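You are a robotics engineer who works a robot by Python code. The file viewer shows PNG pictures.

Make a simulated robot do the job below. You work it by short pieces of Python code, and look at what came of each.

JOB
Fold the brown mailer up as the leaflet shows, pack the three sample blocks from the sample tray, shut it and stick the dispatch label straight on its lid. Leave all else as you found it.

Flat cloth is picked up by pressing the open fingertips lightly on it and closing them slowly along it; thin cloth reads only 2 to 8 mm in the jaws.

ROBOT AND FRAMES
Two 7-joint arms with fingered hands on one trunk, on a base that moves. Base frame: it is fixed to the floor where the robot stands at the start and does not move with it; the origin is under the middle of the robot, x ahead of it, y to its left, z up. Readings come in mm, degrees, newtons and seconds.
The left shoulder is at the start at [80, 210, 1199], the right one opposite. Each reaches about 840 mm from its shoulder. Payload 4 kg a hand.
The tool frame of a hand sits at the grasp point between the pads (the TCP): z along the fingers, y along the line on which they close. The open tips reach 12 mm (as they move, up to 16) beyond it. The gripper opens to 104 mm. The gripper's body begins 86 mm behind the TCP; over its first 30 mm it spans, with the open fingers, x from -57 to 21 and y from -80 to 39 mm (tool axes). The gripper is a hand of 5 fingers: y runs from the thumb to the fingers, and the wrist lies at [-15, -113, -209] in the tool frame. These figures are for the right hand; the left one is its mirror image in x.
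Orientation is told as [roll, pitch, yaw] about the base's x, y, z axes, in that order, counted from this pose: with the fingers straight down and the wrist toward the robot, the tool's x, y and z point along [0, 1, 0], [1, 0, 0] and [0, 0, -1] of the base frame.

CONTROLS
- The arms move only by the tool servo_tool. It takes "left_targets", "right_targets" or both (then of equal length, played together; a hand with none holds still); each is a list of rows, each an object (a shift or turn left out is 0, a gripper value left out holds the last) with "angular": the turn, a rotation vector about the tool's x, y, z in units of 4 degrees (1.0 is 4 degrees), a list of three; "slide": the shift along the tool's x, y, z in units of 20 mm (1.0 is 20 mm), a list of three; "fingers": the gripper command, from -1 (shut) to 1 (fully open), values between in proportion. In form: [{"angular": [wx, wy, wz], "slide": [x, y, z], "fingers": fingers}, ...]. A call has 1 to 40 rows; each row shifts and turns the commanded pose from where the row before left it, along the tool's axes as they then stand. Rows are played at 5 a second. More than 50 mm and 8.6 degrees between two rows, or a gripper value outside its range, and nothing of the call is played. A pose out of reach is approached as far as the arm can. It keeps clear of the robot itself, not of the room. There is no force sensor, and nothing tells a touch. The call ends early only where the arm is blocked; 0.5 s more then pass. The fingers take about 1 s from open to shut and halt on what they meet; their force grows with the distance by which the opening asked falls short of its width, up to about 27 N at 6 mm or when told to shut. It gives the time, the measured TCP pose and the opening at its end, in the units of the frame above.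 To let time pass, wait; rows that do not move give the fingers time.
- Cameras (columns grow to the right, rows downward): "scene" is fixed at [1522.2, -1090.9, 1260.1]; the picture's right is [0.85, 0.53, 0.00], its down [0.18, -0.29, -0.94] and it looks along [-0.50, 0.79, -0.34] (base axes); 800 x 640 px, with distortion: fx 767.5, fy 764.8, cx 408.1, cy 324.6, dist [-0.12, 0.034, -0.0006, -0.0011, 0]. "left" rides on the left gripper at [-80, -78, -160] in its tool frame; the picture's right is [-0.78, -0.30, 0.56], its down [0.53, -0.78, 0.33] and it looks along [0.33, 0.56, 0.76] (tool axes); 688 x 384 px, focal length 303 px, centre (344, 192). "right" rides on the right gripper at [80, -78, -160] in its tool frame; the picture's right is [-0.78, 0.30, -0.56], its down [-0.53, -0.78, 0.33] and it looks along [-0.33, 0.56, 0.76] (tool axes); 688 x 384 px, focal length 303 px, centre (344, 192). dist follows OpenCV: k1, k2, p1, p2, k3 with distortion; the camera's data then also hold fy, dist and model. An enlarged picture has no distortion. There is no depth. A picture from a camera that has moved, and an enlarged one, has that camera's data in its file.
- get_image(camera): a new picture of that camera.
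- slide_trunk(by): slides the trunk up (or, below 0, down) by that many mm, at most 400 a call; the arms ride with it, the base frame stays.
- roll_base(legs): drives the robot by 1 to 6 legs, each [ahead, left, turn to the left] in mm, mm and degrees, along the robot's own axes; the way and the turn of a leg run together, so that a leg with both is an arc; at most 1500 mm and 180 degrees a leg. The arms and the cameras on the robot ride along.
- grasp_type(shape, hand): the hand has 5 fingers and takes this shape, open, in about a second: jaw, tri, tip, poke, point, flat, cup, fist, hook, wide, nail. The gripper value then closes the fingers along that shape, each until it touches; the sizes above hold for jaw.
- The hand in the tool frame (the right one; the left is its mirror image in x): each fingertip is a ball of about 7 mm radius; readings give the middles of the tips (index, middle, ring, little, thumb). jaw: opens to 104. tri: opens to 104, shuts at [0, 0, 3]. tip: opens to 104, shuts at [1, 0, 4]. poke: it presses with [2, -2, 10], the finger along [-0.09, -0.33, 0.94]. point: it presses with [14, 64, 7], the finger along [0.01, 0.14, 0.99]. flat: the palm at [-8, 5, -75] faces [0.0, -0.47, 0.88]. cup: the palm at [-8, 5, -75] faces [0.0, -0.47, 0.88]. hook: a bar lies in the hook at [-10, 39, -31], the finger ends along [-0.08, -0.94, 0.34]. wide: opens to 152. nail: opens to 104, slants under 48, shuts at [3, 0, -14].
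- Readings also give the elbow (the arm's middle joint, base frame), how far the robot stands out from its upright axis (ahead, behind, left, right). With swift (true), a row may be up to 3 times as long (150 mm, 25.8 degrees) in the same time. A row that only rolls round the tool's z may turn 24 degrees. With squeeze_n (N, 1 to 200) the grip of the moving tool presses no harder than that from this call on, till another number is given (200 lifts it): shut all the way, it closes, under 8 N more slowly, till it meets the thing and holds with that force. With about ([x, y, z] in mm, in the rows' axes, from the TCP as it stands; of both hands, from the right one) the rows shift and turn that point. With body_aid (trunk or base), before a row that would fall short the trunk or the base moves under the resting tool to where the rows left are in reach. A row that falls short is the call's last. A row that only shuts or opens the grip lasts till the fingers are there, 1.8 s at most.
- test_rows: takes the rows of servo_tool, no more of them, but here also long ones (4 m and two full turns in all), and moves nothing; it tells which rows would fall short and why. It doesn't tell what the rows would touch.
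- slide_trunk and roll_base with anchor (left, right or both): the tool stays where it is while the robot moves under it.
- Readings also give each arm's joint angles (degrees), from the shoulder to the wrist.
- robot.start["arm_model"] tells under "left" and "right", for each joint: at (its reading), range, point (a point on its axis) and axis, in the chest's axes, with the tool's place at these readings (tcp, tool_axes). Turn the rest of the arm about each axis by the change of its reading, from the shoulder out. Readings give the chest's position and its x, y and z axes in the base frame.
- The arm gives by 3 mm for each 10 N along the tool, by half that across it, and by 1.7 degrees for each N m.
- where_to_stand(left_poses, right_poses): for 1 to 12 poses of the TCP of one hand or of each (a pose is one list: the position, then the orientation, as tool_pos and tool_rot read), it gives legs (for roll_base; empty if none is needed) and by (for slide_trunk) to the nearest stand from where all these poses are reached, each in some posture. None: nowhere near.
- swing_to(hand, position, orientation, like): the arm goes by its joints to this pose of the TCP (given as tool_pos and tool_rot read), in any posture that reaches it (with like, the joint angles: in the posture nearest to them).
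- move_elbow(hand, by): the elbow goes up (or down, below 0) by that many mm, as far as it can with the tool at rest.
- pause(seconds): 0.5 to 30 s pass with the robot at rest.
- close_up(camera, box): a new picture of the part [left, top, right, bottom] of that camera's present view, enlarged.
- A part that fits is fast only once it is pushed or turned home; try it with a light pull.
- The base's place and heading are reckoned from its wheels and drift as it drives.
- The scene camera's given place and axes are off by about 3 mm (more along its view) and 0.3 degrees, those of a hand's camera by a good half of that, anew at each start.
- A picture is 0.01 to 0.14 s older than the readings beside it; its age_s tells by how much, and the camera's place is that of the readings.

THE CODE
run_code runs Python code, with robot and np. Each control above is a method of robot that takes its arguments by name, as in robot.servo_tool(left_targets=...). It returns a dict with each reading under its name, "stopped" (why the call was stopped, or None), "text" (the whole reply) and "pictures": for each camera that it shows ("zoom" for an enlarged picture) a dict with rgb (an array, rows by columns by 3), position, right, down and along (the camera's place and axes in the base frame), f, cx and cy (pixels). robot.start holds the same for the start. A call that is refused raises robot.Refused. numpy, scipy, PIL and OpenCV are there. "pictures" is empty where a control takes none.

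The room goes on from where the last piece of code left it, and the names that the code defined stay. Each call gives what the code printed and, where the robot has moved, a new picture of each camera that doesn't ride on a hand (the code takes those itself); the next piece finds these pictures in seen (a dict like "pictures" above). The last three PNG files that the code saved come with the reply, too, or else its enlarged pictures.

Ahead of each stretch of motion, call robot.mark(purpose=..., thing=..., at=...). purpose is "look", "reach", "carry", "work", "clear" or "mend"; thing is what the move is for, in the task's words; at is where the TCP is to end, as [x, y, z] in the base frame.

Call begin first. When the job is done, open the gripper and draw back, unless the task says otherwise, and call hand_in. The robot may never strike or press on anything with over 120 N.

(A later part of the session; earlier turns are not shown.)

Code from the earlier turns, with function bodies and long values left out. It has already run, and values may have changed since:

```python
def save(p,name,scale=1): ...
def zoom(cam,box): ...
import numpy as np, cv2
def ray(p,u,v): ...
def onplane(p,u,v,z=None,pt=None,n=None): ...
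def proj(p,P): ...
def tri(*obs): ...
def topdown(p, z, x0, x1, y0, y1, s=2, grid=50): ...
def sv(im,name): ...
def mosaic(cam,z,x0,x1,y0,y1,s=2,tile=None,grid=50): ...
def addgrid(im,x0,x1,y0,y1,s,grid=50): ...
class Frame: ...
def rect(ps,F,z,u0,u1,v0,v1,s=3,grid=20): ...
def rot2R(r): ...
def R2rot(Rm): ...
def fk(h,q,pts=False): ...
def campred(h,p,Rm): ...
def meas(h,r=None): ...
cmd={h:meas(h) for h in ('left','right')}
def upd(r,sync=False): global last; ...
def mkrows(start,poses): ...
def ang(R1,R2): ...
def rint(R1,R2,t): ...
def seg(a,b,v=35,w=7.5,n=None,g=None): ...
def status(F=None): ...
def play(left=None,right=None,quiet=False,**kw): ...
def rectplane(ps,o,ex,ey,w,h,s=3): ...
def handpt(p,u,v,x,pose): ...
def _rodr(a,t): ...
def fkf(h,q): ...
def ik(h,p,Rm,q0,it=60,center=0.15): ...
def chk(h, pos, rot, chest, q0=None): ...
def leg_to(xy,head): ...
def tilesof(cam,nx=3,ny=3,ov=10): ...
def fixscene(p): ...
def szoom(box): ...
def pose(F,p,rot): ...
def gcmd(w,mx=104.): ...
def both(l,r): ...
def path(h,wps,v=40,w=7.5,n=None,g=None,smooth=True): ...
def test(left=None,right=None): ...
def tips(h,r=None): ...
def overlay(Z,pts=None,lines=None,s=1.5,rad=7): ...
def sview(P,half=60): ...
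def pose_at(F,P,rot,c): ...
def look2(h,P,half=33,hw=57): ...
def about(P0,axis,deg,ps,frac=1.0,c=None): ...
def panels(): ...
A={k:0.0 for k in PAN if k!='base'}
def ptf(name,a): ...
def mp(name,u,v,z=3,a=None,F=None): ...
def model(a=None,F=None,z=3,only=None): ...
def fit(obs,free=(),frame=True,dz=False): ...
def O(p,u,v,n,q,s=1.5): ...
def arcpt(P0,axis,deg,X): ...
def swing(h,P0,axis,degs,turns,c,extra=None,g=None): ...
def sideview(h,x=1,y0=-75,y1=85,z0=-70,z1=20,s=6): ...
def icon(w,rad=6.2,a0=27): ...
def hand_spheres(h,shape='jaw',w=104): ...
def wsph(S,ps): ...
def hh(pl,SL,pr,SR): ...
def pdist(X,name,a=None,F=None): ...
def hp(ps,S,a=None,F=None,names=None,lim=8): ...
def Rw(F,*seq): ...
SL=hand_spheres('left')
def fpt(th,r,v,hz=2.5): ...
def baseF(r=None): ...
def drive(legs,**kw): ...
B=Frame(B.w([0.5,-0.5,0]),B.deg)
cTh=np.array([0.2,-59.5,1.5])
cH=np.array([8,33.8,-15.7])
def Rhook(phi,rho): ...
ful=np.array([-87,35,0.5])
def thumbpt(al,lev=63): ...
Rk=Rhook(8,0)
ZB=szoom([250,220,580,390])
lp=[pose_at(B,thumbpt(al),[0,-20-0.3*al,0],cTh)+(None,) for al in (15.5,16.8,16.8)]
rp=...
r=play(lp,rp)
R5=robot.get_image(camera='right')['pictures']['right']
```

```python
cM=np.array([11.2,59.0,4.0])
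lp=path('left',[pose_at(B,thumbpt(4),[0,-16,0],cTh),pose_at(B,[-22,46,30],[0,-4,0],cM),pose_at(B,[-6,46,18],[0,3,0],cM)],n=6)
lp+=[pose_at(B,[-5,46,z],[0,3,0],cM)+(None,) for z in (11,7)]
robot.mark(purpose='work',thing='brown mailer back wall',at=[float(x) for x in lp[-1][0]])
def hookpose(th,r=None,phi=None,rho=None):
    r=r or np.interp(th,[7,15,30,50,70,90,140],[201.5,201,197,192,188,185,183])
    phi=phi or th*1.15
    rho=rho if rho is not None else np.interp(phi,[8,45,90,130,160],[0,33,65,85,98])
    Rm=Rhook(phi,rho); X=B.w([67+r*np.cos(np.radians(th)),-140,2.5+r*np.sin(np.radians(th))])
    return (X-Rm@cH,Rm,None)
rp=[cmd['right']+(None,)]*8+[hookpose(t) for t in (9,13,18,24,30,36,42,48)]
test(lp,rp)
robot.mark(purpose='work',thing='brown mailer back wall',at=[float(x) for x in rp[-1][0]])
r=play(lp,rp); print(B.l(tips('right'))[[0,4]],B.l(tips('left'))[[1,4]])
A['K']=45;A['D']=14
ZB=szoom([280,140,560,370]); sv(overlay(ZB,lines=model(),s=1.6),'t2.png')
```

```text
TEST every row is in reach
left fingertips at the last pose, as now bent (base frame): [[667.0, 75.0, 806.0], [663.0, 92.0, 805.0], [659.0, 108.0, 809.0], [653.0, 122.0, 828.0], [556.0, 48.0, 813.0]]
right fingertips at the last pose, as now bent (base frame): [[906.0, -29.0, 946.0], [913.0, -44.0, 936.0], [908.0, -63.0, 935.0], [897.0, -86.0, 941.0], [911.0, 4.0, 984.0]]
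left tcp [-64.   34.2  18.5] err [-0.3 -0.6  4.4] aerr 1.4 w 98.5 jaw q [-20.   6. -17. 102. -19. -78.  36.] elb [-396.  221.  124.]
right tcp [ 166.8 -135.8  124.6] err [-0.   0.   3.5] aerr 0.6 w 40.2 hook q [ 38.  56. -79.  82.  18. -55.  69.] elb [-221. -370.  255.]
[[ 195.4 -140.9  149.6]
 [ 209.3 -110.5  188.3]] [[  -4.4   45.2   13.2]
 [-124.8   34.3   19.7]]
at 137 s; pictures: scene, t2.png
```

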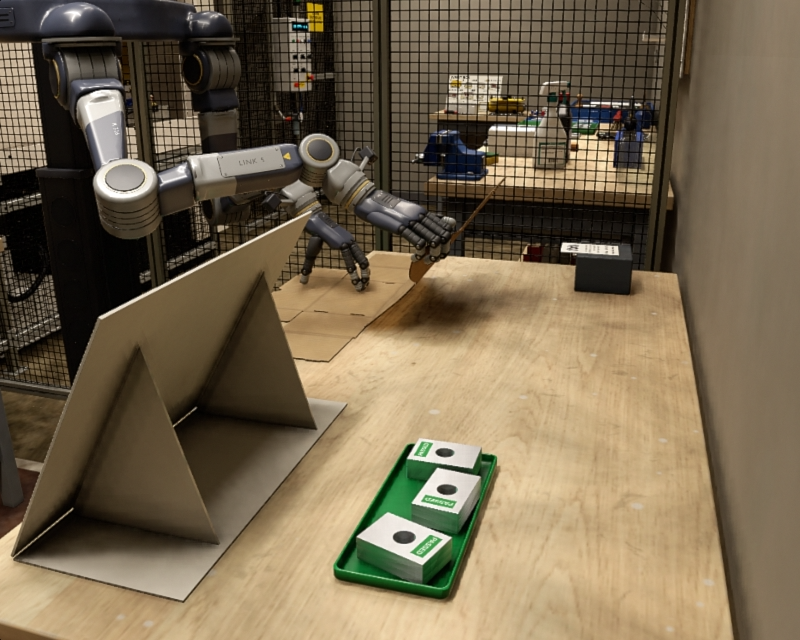

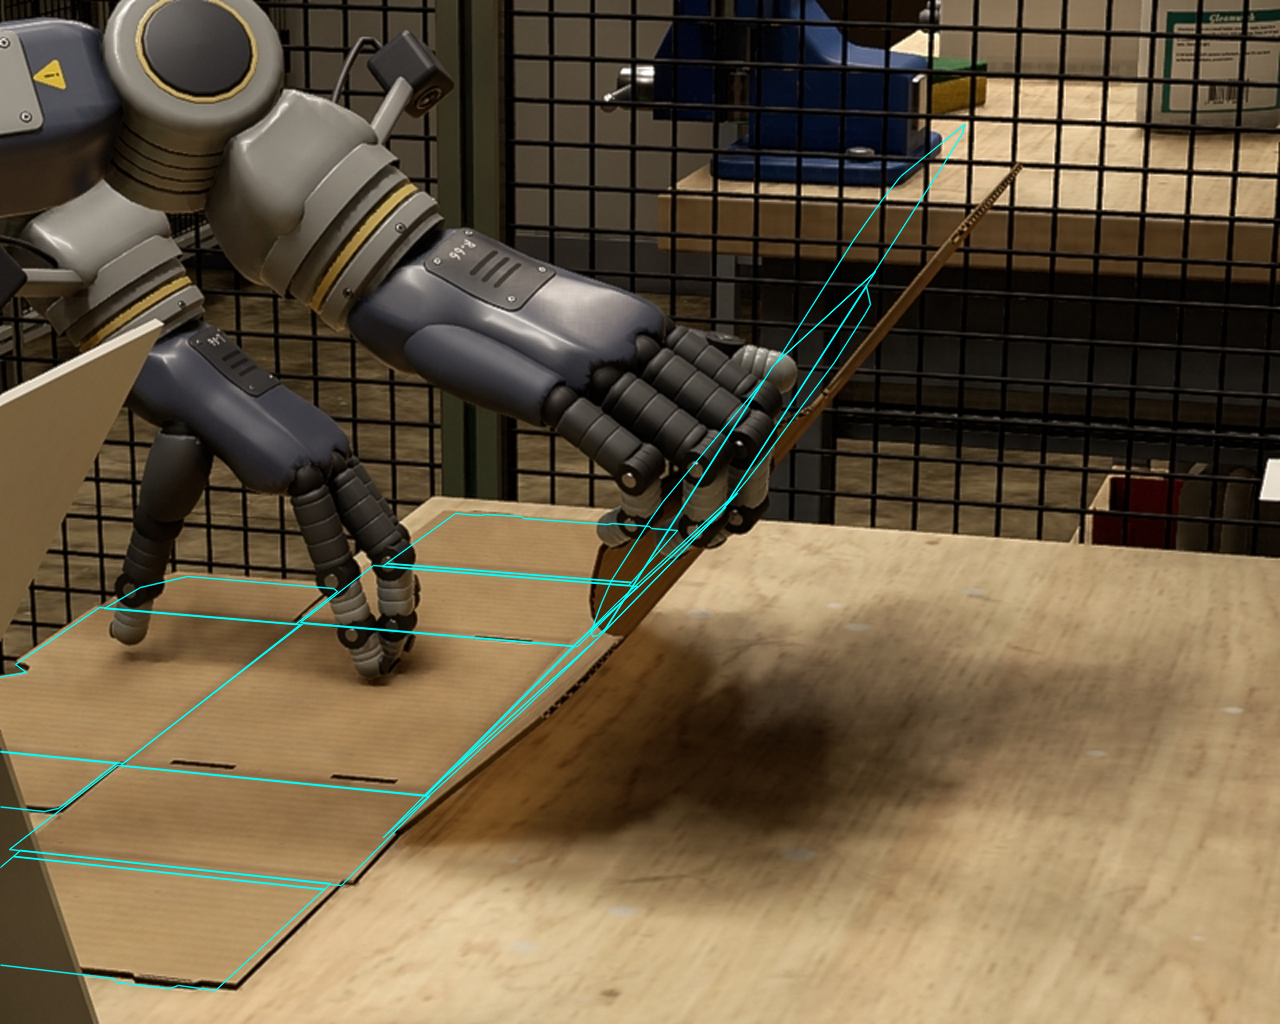

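```python
s=1.6
obs=[O(ZB,203,764,'base',(-35,-101.5,3),s),O(ZB,363,778,'base',(35,-101.5,3),s),O(ZB,502,638,'base',(35,101.5,3),s),O(ZB,237,985,'Ir',(61,-319.5,3),s),O(ZB,355,881,'Sr',(68.5,-211.5,3),s),
O(ZB,621,638,'K',(170,-104.5,1.5),s),O(ZB,820,398,'D',(300,-98,1.5),s),O(ZB,1020,166,'T',(380,68,1.5),s)]
B,A=fit(obs,free=('K','D','T'))
A['Wr']=10
sv(overlay(ZB,lines=model(),s=1.6),'t2.png')
R5=robot.get_image(camera='right')['pictures']['right']; sv(overlay(R5,lines=model(),s=2),'r.png')
L5=robot.get_image(camera='left')['pictures']['left']; sv(overlay(L5,lines=model(),s=2),'l.png')
Rm,t=ptf('D',A); print((B.l(tips('right'))-t)@Rm)
```

```text
fit [-114.4   61.4    0. ] turn 1.09 {'K': np.float64(42.3), 'D': np.float64(10.1), 'T': np.float64(-0.4)} res [0.4 0.3 0.6 0.5 0.9 2.4 1.6 0.1]
[[ 263.1 -150.7    9.6]
 [ 256.2 -166.4    2.4]
 [ 248.8 -182.7   10.6]
 [ 243.2 -200.3   29.8]
 [ 302.6 -120.6   21.6]]
at 137 s; pictures: t2.png, r.png, l.png
```

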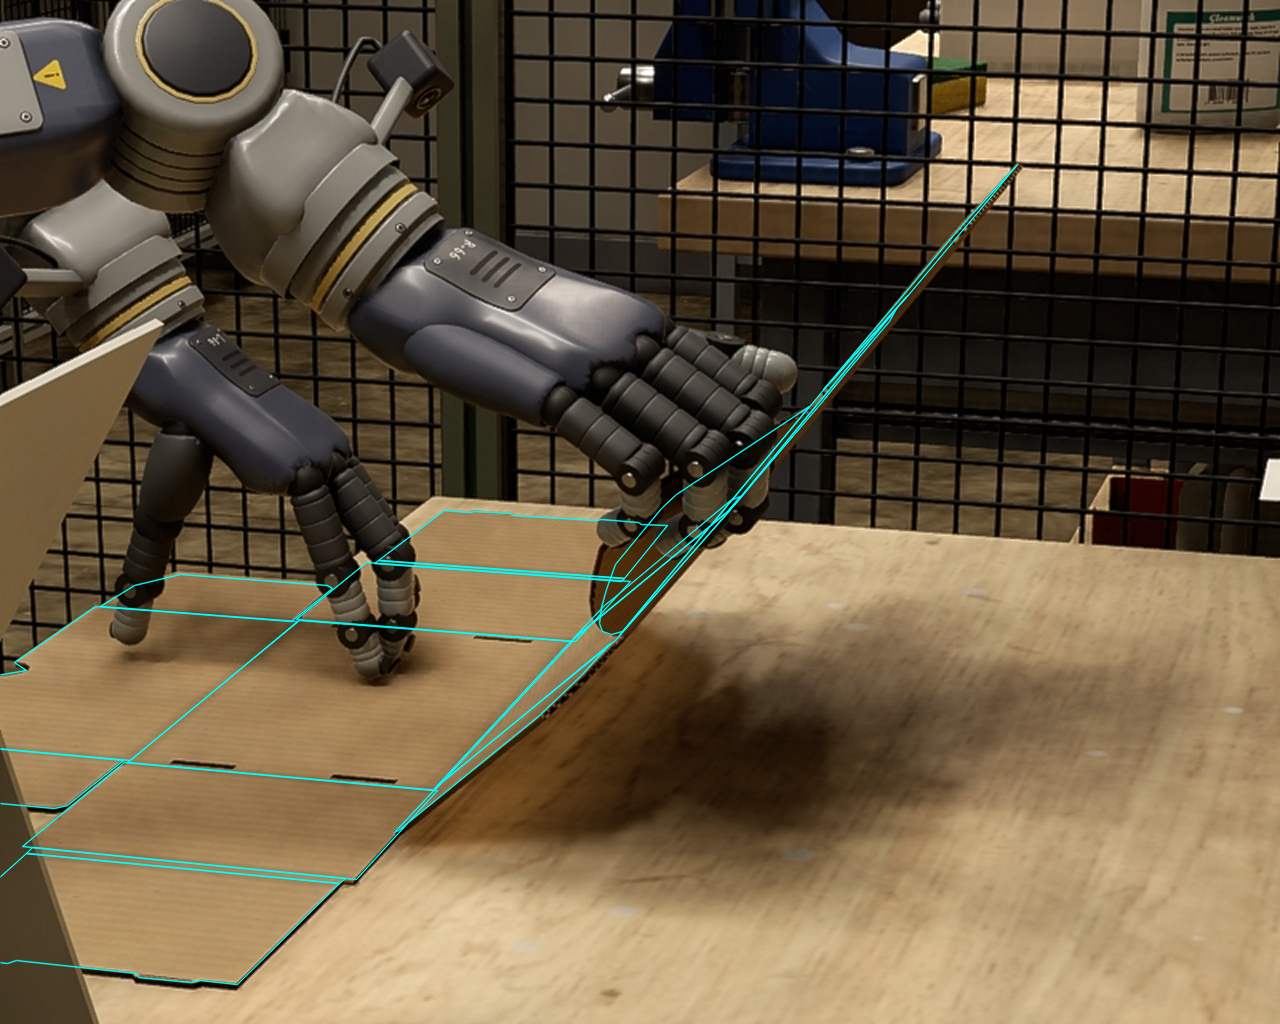

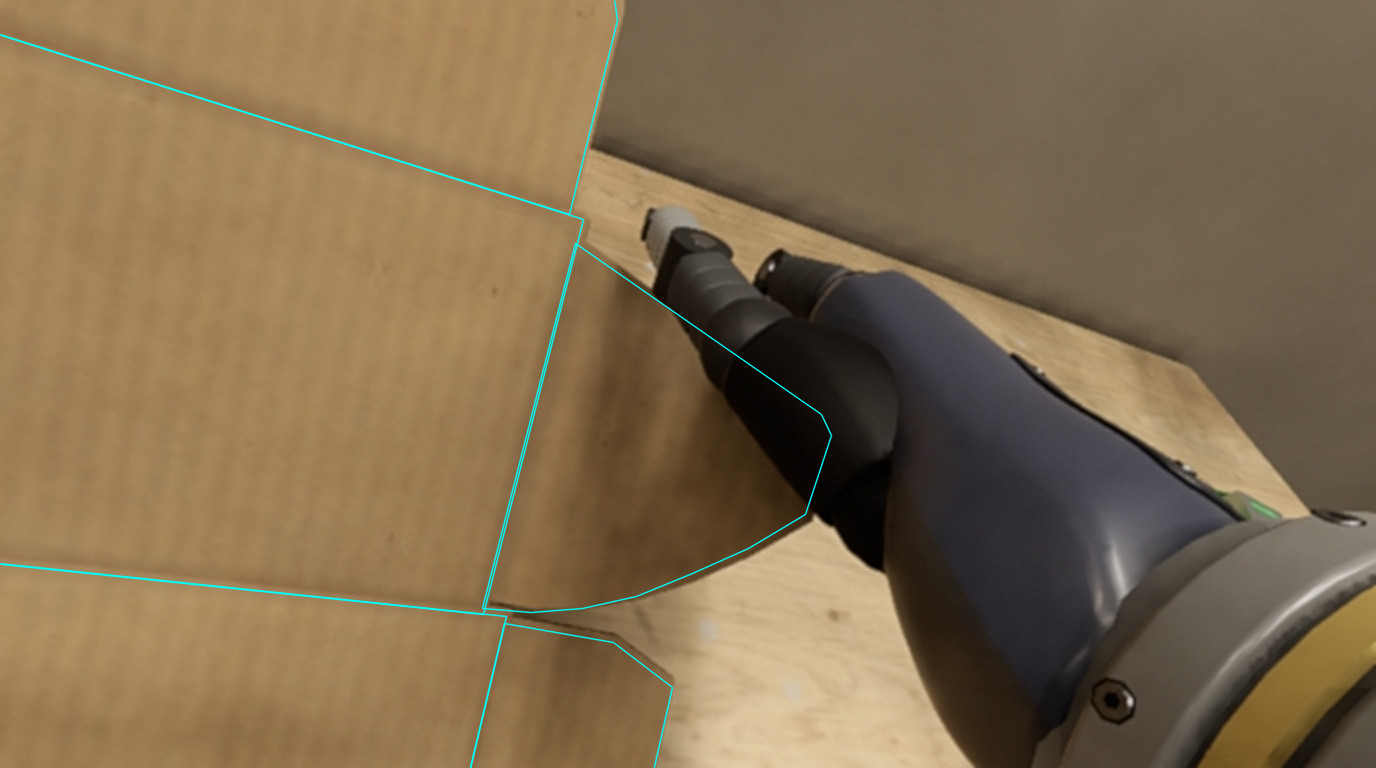

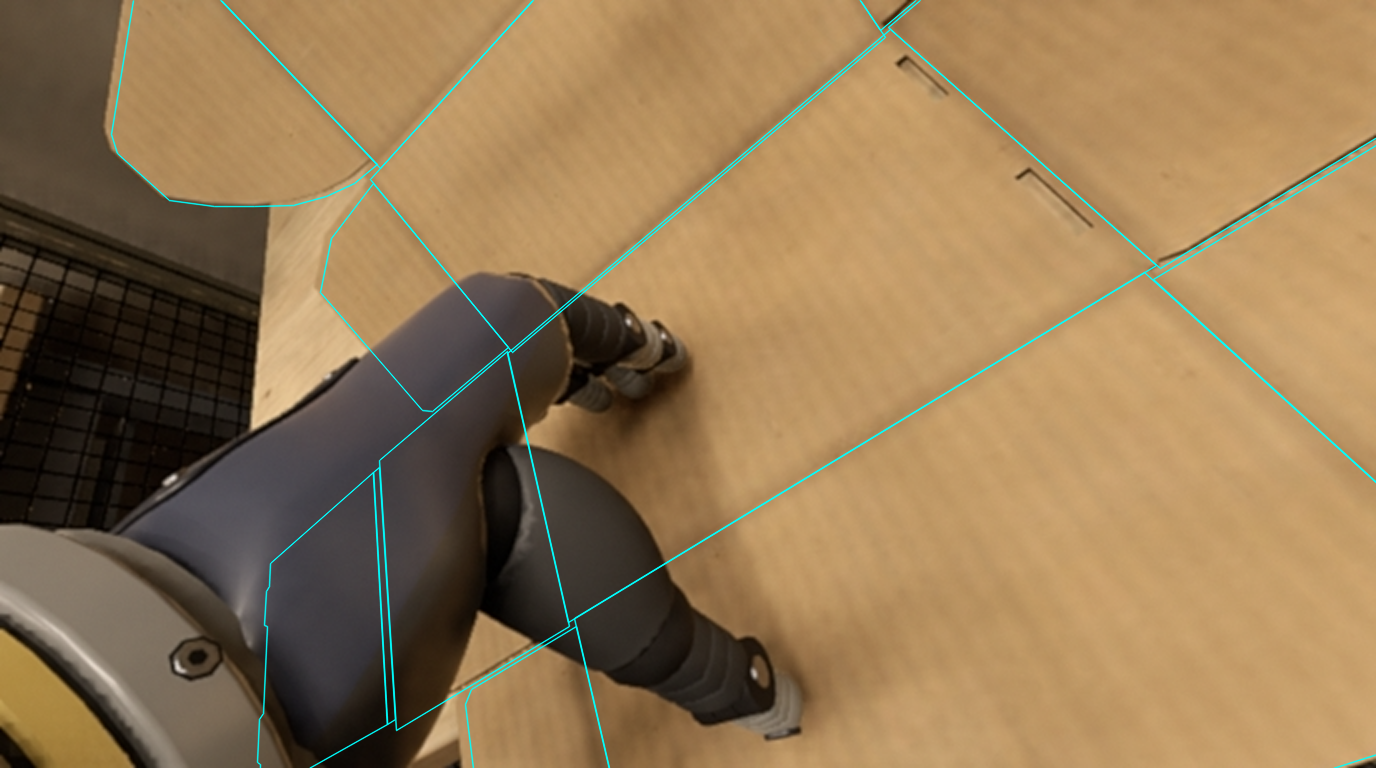

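```python
def hookpose(th,v=-142,r=None):
    r=r or np.interp(th,[7,15,30,50,70,90,140],[201.5,201,197,193,190,188,187])
    phi=th+np.interp(th,[48,100],[7,5])
    rho=np.interp(phi,[8,45,90,130,160],[0,33,65,85,98])
    Rm=Rhook(phi,rho); X=B.w([67+r*np.cos(np.radians(th)),v,2.5+r*np.sin(np.radians(th))])
    return (X-Rm@cH,Rm,None)
rp=[hookpose(t,v) for t,v in ((54,-149),(61,-147),(68,-145),(75,-144),(82,-143),(89,-142),(96,-142),(103,-142))]
test(None,rp)
robot.mark(purpose='work',thing='brown mailer back wall',at=[float(x) for x in rp[-1][0]])
r=play(right=rp); print(B.l(tips('right'))[[0,4]],B.l(tips('left'))[[1,4]])
A['K']=97;A['D']=11;A['Wr']=15
ZB=szoom([250,120,500,370]); sv(overlay(ZB,lines=model(),s=1.6),'t2.png')
```

```text
TEST every row is in reach
right fingertips at the last pose, as now bent (base frame): [[743.0, -73.0, 984.0], [755.0, -86.0, 975.0], [755.0, -105.0, 971.0], [748.0, -130.0, 972.0], [728.0, -48.0, 1024.0]]
left tcp [-61.9  29.3  16.9] err [ 0.1 -1.   2.8] aerr 1.4 w 98.5 jaw q [-20.   6. -17. 101. -19. -78.  36.] elb [-389.  219.  127.]
right tcp [   5.  -142.2  152.9] err [-1.  -0.6  0.6] aerr 0.8 w 39.6 hook q [  93.   38. -118.  118.  -11.  -32.   64.] elb [-443. -388.  196.]
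[[  22.9 -141.9  186.9]
 [  16.6 -113.4  227.3]] [[  -1.4   38.8   12.8]
 [-122.6   30.9   18.2]]
at 139 s; pictures: scene, t2.png
```

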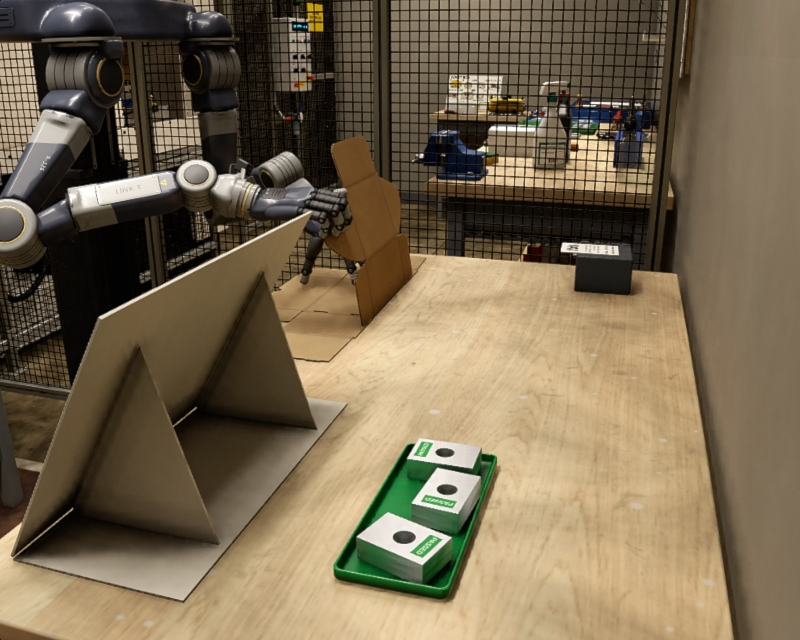

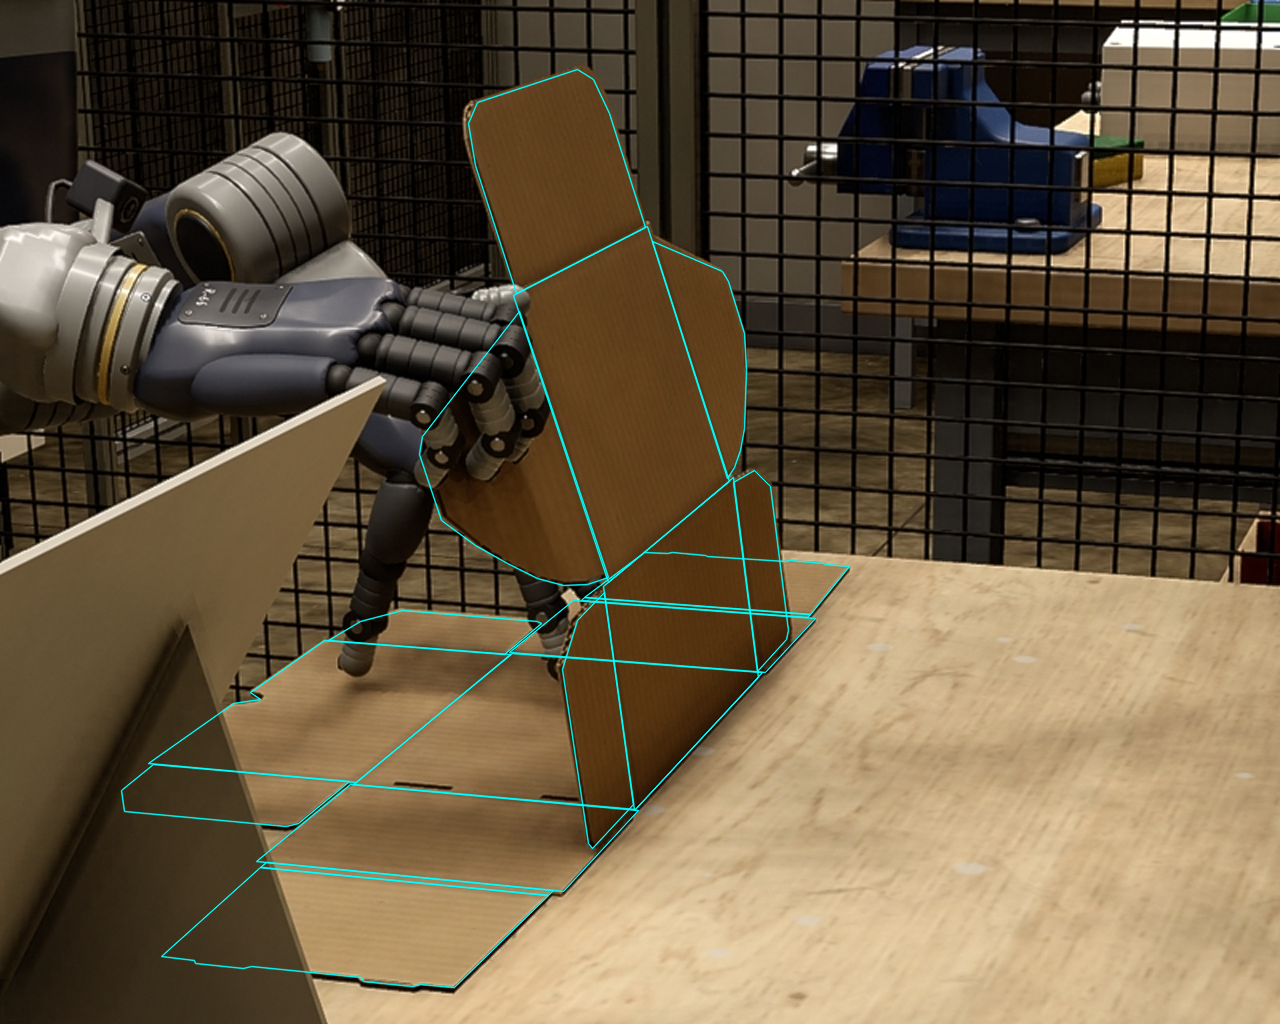

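```python
rp=[hookpose(t) for t in (109,114,118,118,112,104,96,88,84)]
print([round(hh(cmd['left'],SL,b,hand_spheres('right','jaw',80))[0]) for b in rp])
test(None,rp)
r=play(right=rp); print(B.l(tips('right'))[[0,4]],B.l(tips('left'))[[1,4]])
A['K']=91;A['D']=1;A['Wr']=2
ZB=szoom([250,120,500,370]); sv(overlay(ZB,lines=model(),s=1.6),'t2.png')
```

```text
[53, 57, 63, 63, 55, 53, 61, 77, 86]
TEST every row is in reach
right fingertips at the last pose, as now bent (base frame): [[801.0, -55.0, 989.0], [812.0, -68.0, 979.0], [810.0, -87.0, 976.0], [802.0, -111.0, 979.0], [795.0, -26.0, 1030.0]]
left tcp [-59.4  29.9  17. ] err [ 2.6 -0.4  2.9] aerr 1.5 w 98.7 jaw q [-20.   6. -17. 102. -19. -78.  36.] elb [-392.  228.  125.]
right tcp [  61.4 -139.9  161.1] err [-1.3  0.4  0.5] aerr 0.4 w 40.1 hook q [  61.   63. -104.  110.    4.  -47.   89.] elb [-302. -445.  295.]
[[  84.6 -141.3  191.4]
 [  88.  -112.3  232.4]] [[   0.2   39.6   11.7]
 [-120.2   31.3   18.1]]
at 142 s; pictures: scene, t2.png
```

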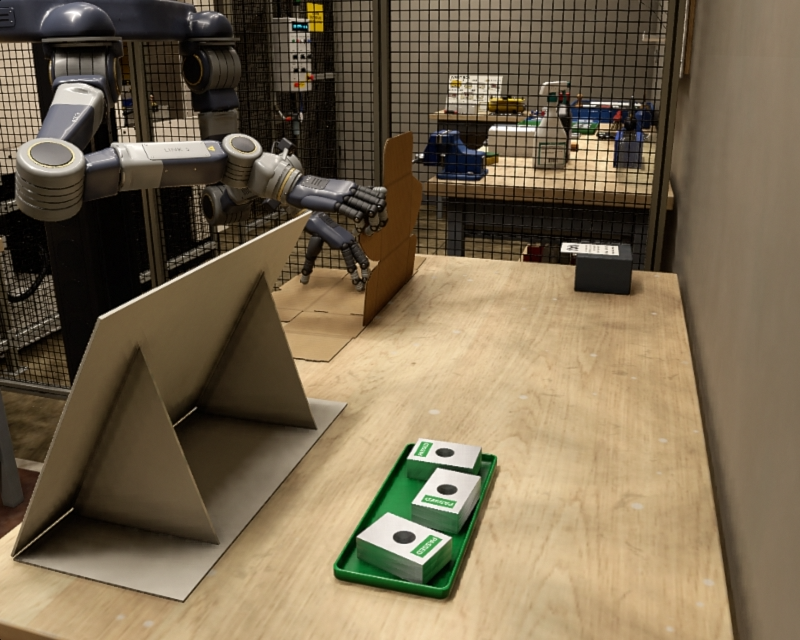

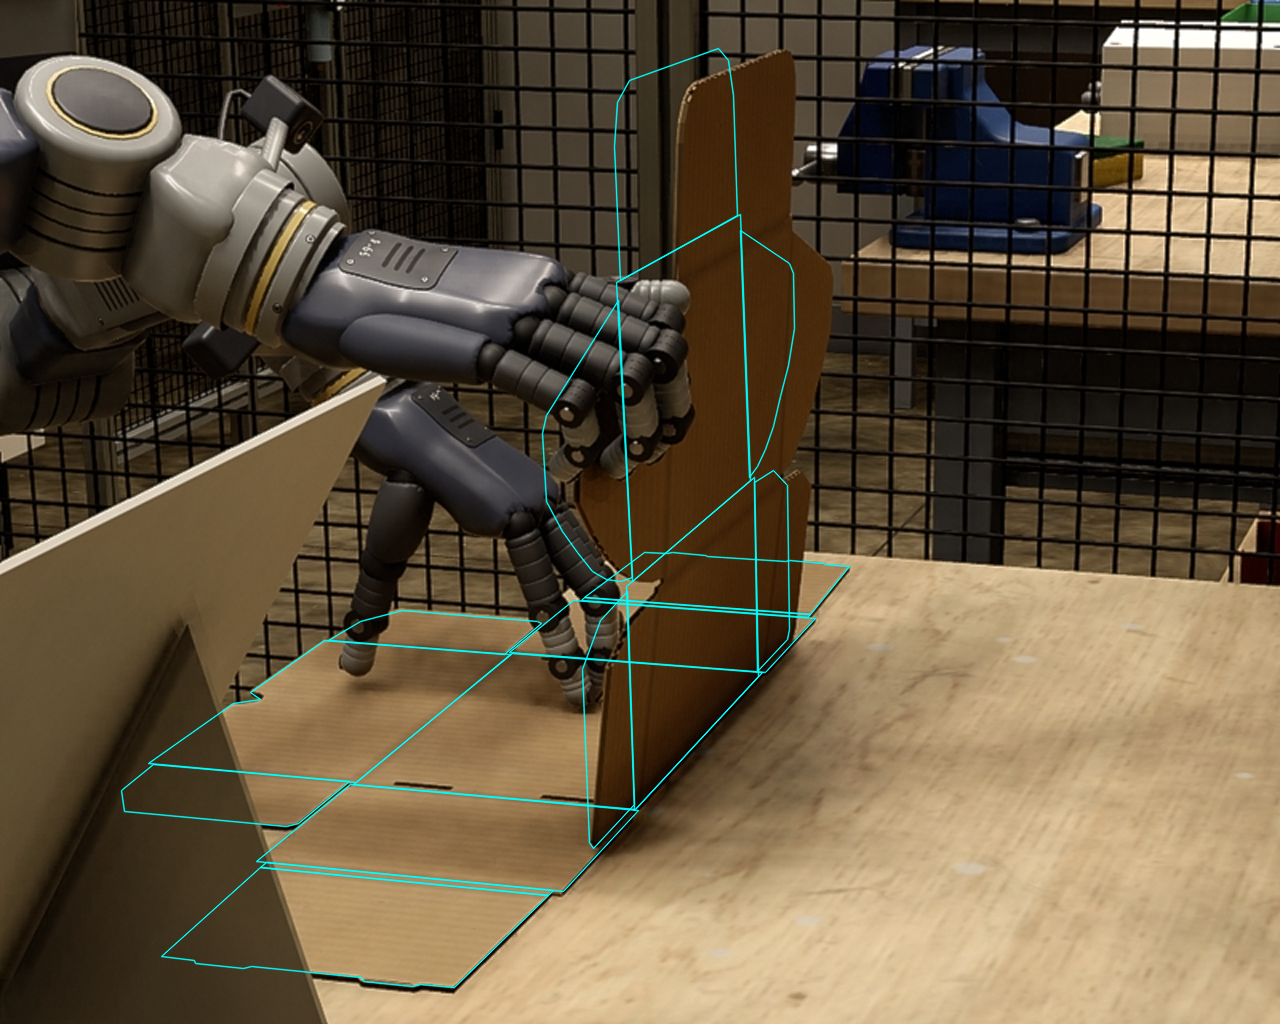

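```python
_,A=fit([O(ZB,662,580,'K',(170,-104.5,1.5),s),O(ZB,793,216,'D',(300,98,0),s),O(ZB,605,668,'EKr',(151,-167.5,1.5),s),O(ZB,575,503,'Wr',(228,-191.5,1.5),s),O(ZB,783,50,'T',(380,68,1.5),s),O(ZB,695,84,'T',(380,-68,1.5),s)],free=('K','D','T','Wr'),frame=False)
L5=robot.get_image(camera='left')['pictures']['left']; sv(overlay(L5,lines=model(),s=2),'l.png')
R5=robot.get_image(camera='right')['pictures']['right']; sv(overlay(R5,lines=model(),s=2),'r.png')
Rm,t=ptf('Wr',A); print((B.l(tips('right'))-t)@Rm)
```

```text
fit [-114.4   61.4    0. ] turn 1.09 {'K': np.float64(84.1), 'D': np.float64(3.2), 'T': np.float64(0.3), 'Wr': np.float64(6.0)} res [4.4 0.4 2.2 0.1 1.2 1.1]
[[ 257.6 -140.7   -5.9]
 [ 248.  -155.9  -14.3]
 [ 244.3 -174.4   -8.4]
 [ 246.  -196.7    5.4]
 [ 298.8 -111.8   -4.3]]
at 142 s; pictures: l.png, r.png
```

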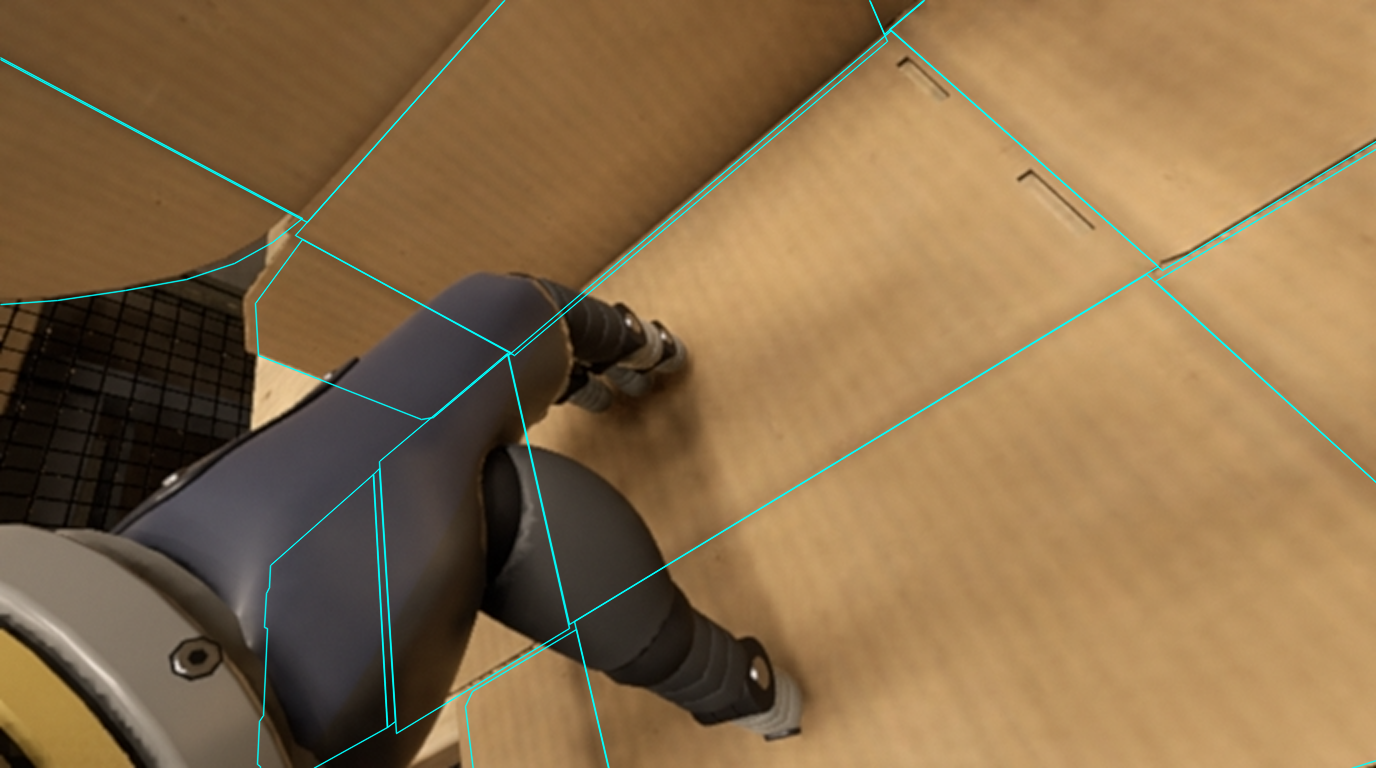

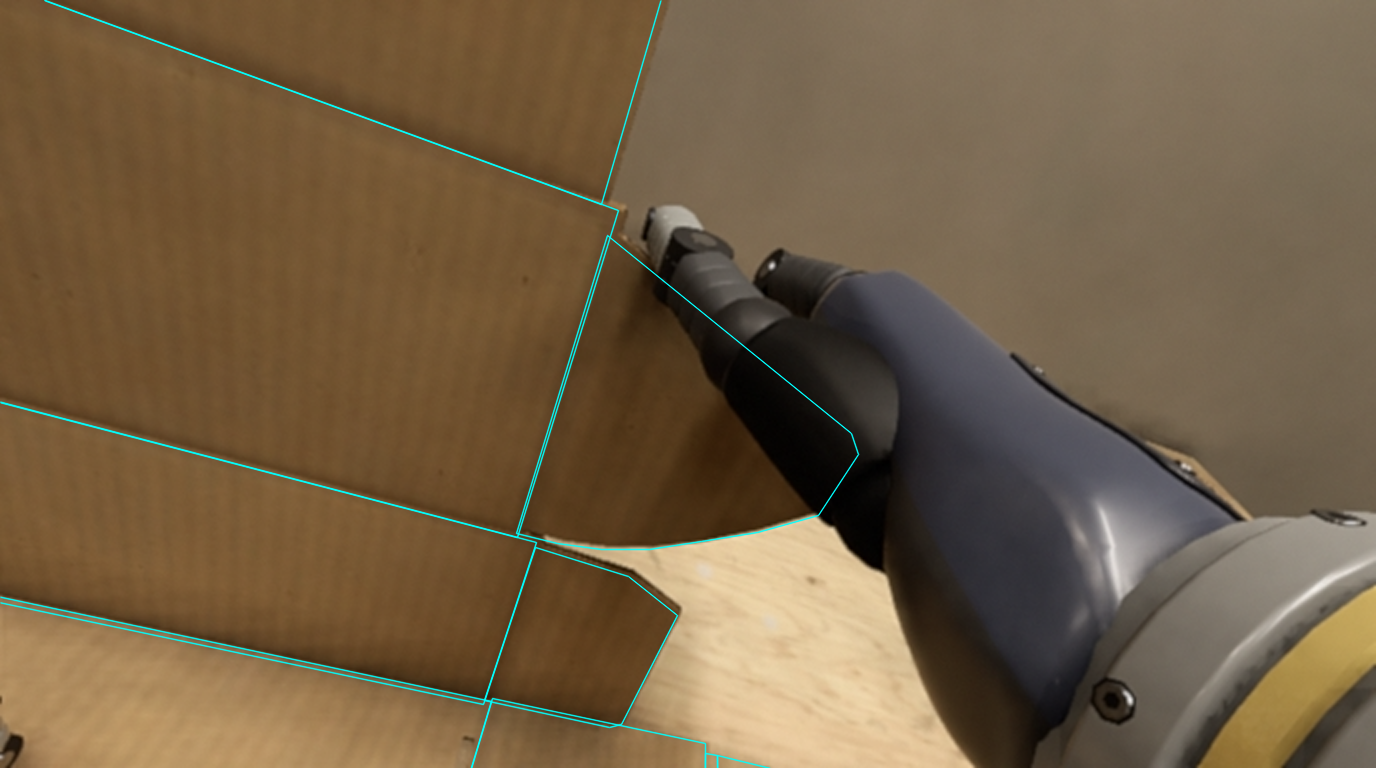

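```python
Xm=B.l(cmd['left'][0]+cmd['left'][1]@cM); print(Xm)
rl=[0,1,-1.1]
lp=[pose_at(B,P,rl,cM)+(None,) for P in (Xm+[0,0,9],Xm+[-14,0,11],Xm+[-28,0,9],Xm+[-28,0,3],Xm+[-28,0,0.5])]
ths=(92,100,108,116,123,128,131.5,131.5,126,118,110,102,94,86,81)
rp=[cmd['right']+(None,)]*4+[hookpose(t) for t in ths]
a=dict(A);a['K']=125;a['D']=11;a['Wr']=15
print(hp(lp[-1],SL,a,lim=20),[round(hh(lp[-1],SL,b,hand_spheres('right','jaw',80))[0]) for b in rp])
test(lp,rp)
robot.mark(purpose='work',thing='brown mailer back wall',at=[float(x) for x in rp[10][0]])
r=play(lp,rp); print(B.l(tips('right'))[[0,4]],B.l(tips('left'))[[1,4]])
A['K']=90;A['D']=2;A['Wr']=3
ZB=szoom([250,120,500,370]); sv(overlay(ZB,lines=model(),s=1.6),'t2.png')
L5=robot.get_image(camera='left')['pictures']['left']; sv(overlay(L5,lines=model(),s=2),'l.png')
```

```text
[-3.1 40.3  7. ]
{'base': (-2.5, [11, 59, 4]), 'F': (-0.2, [0, -60, 2]), 'T': (3.2, [15, -113, -209])} [106, 106, 106, 106, 82, 60, 46, 42, 49, 60, 69, 69, 55, 43, 43, 56, 76, 100, 114]
TEST every row is in reach
left fingertips at the last pose, as now bent (base frame): [[640.0, 66.0, 806.0], [636.0, 83.0, 805.0], [632.0, 99.0, 809.0], [625.0, 113.0, 828.0], [525.0, 38.0, 810.0]]
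right fingertips at the last pose, as now bent (base frame): [[811.0, -51.0, 988.0], [821.0, -65.0, 978.0], [819.0, -84.0, 975.0], [811.0, -108.0, 977.0], [806.0, -23.0, 1030.0]]
left tcp [-88.9  30.8  15.8] err [1.4 0.5 3.3] aerr 1.4 w 98.7 jaw q [-21.  -0. -19. 106. -24. -76.  40.] elb [-418.  236.  129.]
right tcp [  70.4 -140.9  159.6] err [-1.7 -1.  -0.4] aerr 0.5 w 40.1 hook q [ 24.  12. -28. 109.  10. -56.  18.] elb [-371. -227.  130.]
[[  94.  -142.6  189.5]
 [  97.7 -111.8  230. ]] [[ -29.1   40.3   12.4]
 [-149.6   32.3   15. ]]
at 148 s; pictures: scene, t2.png, l.png
```

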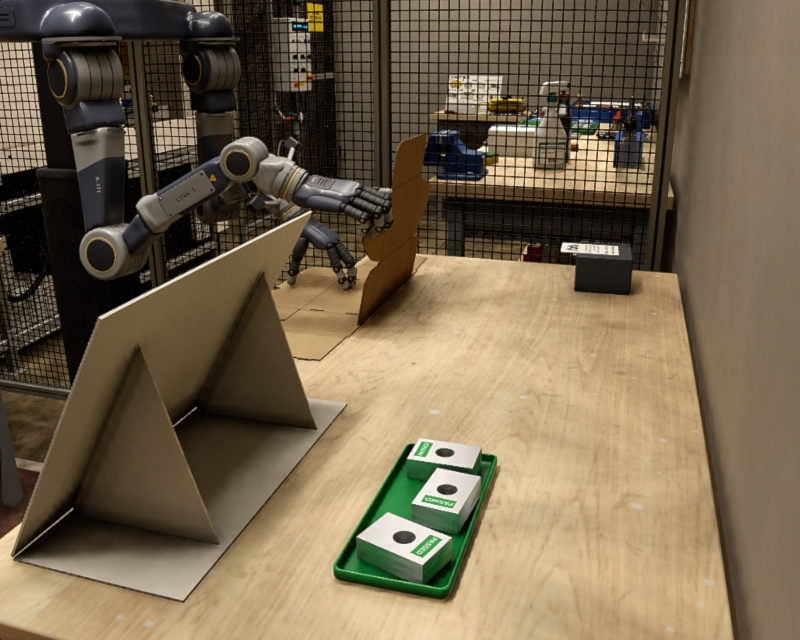

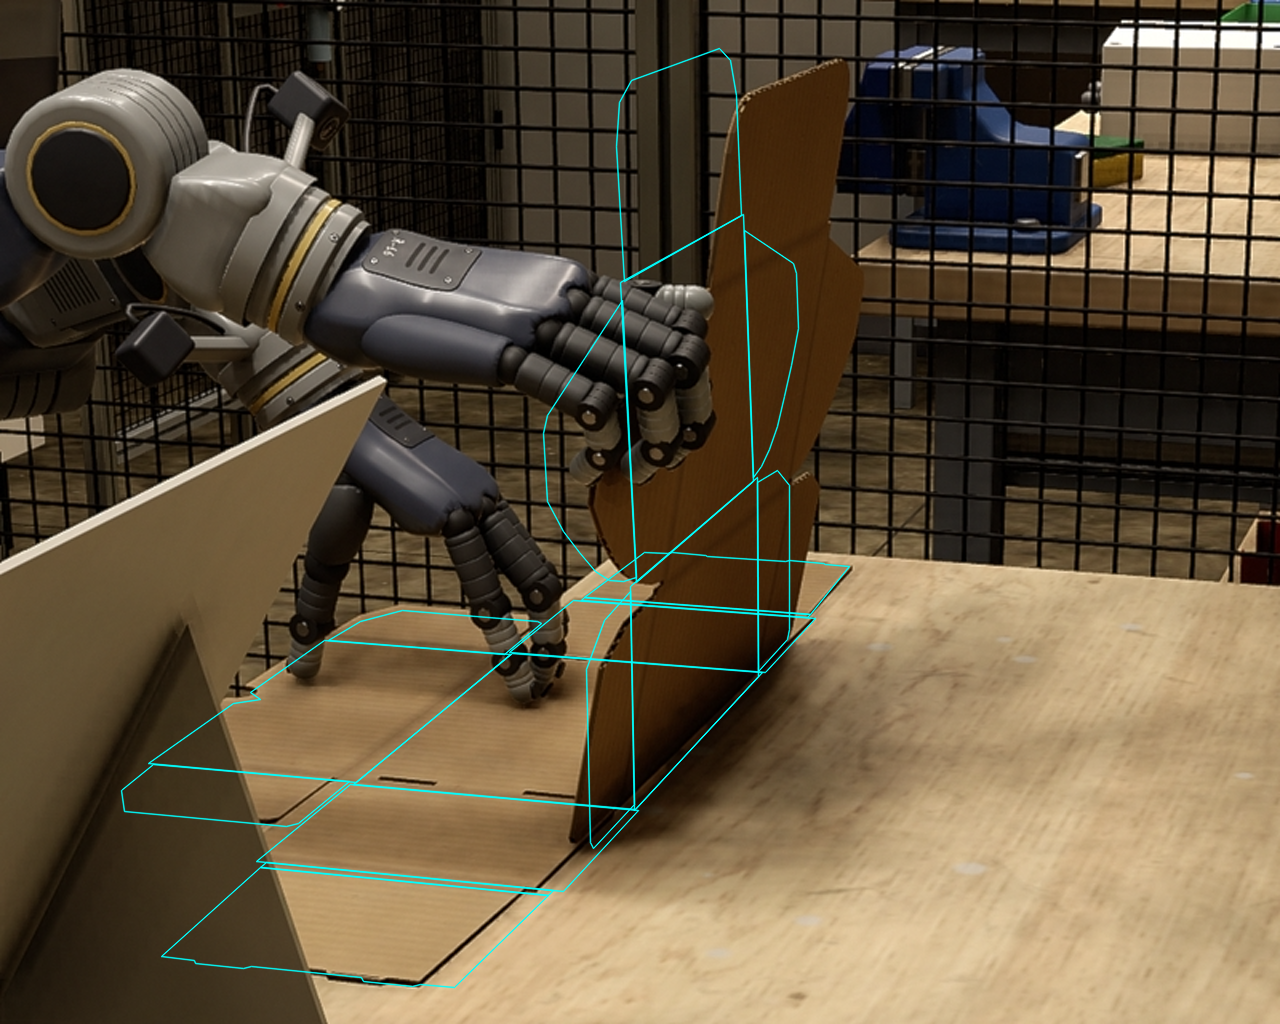

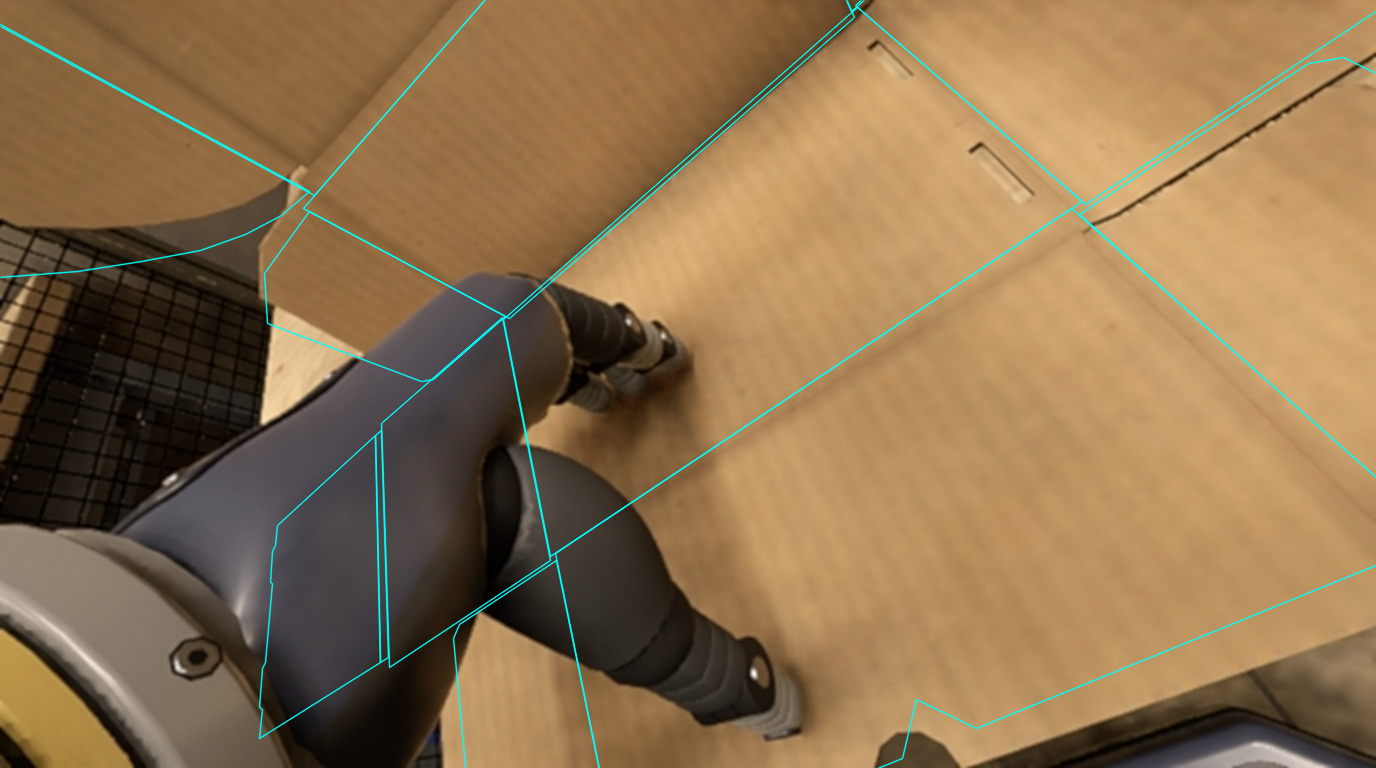

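```python
ZC=szoom([335,150,445,300]); save(ZC,'z1.png',1.6)
obs=[O(ZB,407,780,'base',(-35,-101.5,3),s),O(ZB,419,982,'Ir',(61,-319.5,3),s),O(ZB,851,567,'Il',(61,319.5,3),s),O(L5,1000,172,'base',(-35,-101.5,3),2),O(L5,890,58,'base',(35,-101.5,3),2),
O(ZB,662,582,'K',(170,-104.5,1.5),s),O(ZB,830,220,'D',(300,98,0),s),O(ZB,604,667,'EKr',(151,-167.5,1.5),s),O(ZB,591,506,'Wr',(228,-191.5,1.5),s),O(ZB,838,59,'T',(380,68,1.5),s),O(ZB,751,93,'T',(380,-68,1.5),s),O(L5,259,297,'EKl',(151,167.5,1.5),2),O(L5,259,247,'EKl',(165,142,1.5),2)]
B,A=fit(obs,free=('K','D','T','Wr'))
R5=robot.get_image(camera='right')['pictures']['right']; sv(overlay(R5,lines=model(),s=2),'r.png')
sv(overlay(ZB,lines=model(),s=1.6),'t2.png')
Rm,t=ptf('Wr',A); print((B.l(tips('right'))-t)@Rm)
```

```text
fit [-119.9   64.4    0. ] turn -0.26 {'K': np.float64(79.6), 'D': np.float64(2.0), 'T': np.float64(-0.9), 'Wr': np.float64(4.4)} res [1.8 1.9 1.5 1.3 3.  4.2 1.7 2.3 0.1 0.7 0.4 5.2 4. ]
[[ 258.3 -142.8   -6.4]
 [ 249.3 -158.   -15.4]
 [ 244.9 -176.4   -9.5]
 [ 244.8 -198.7    4.3]
 [ 298.8 -112.3   -1. ]]
at 148 s; pictures: z1.png, r.png, t2.png
```

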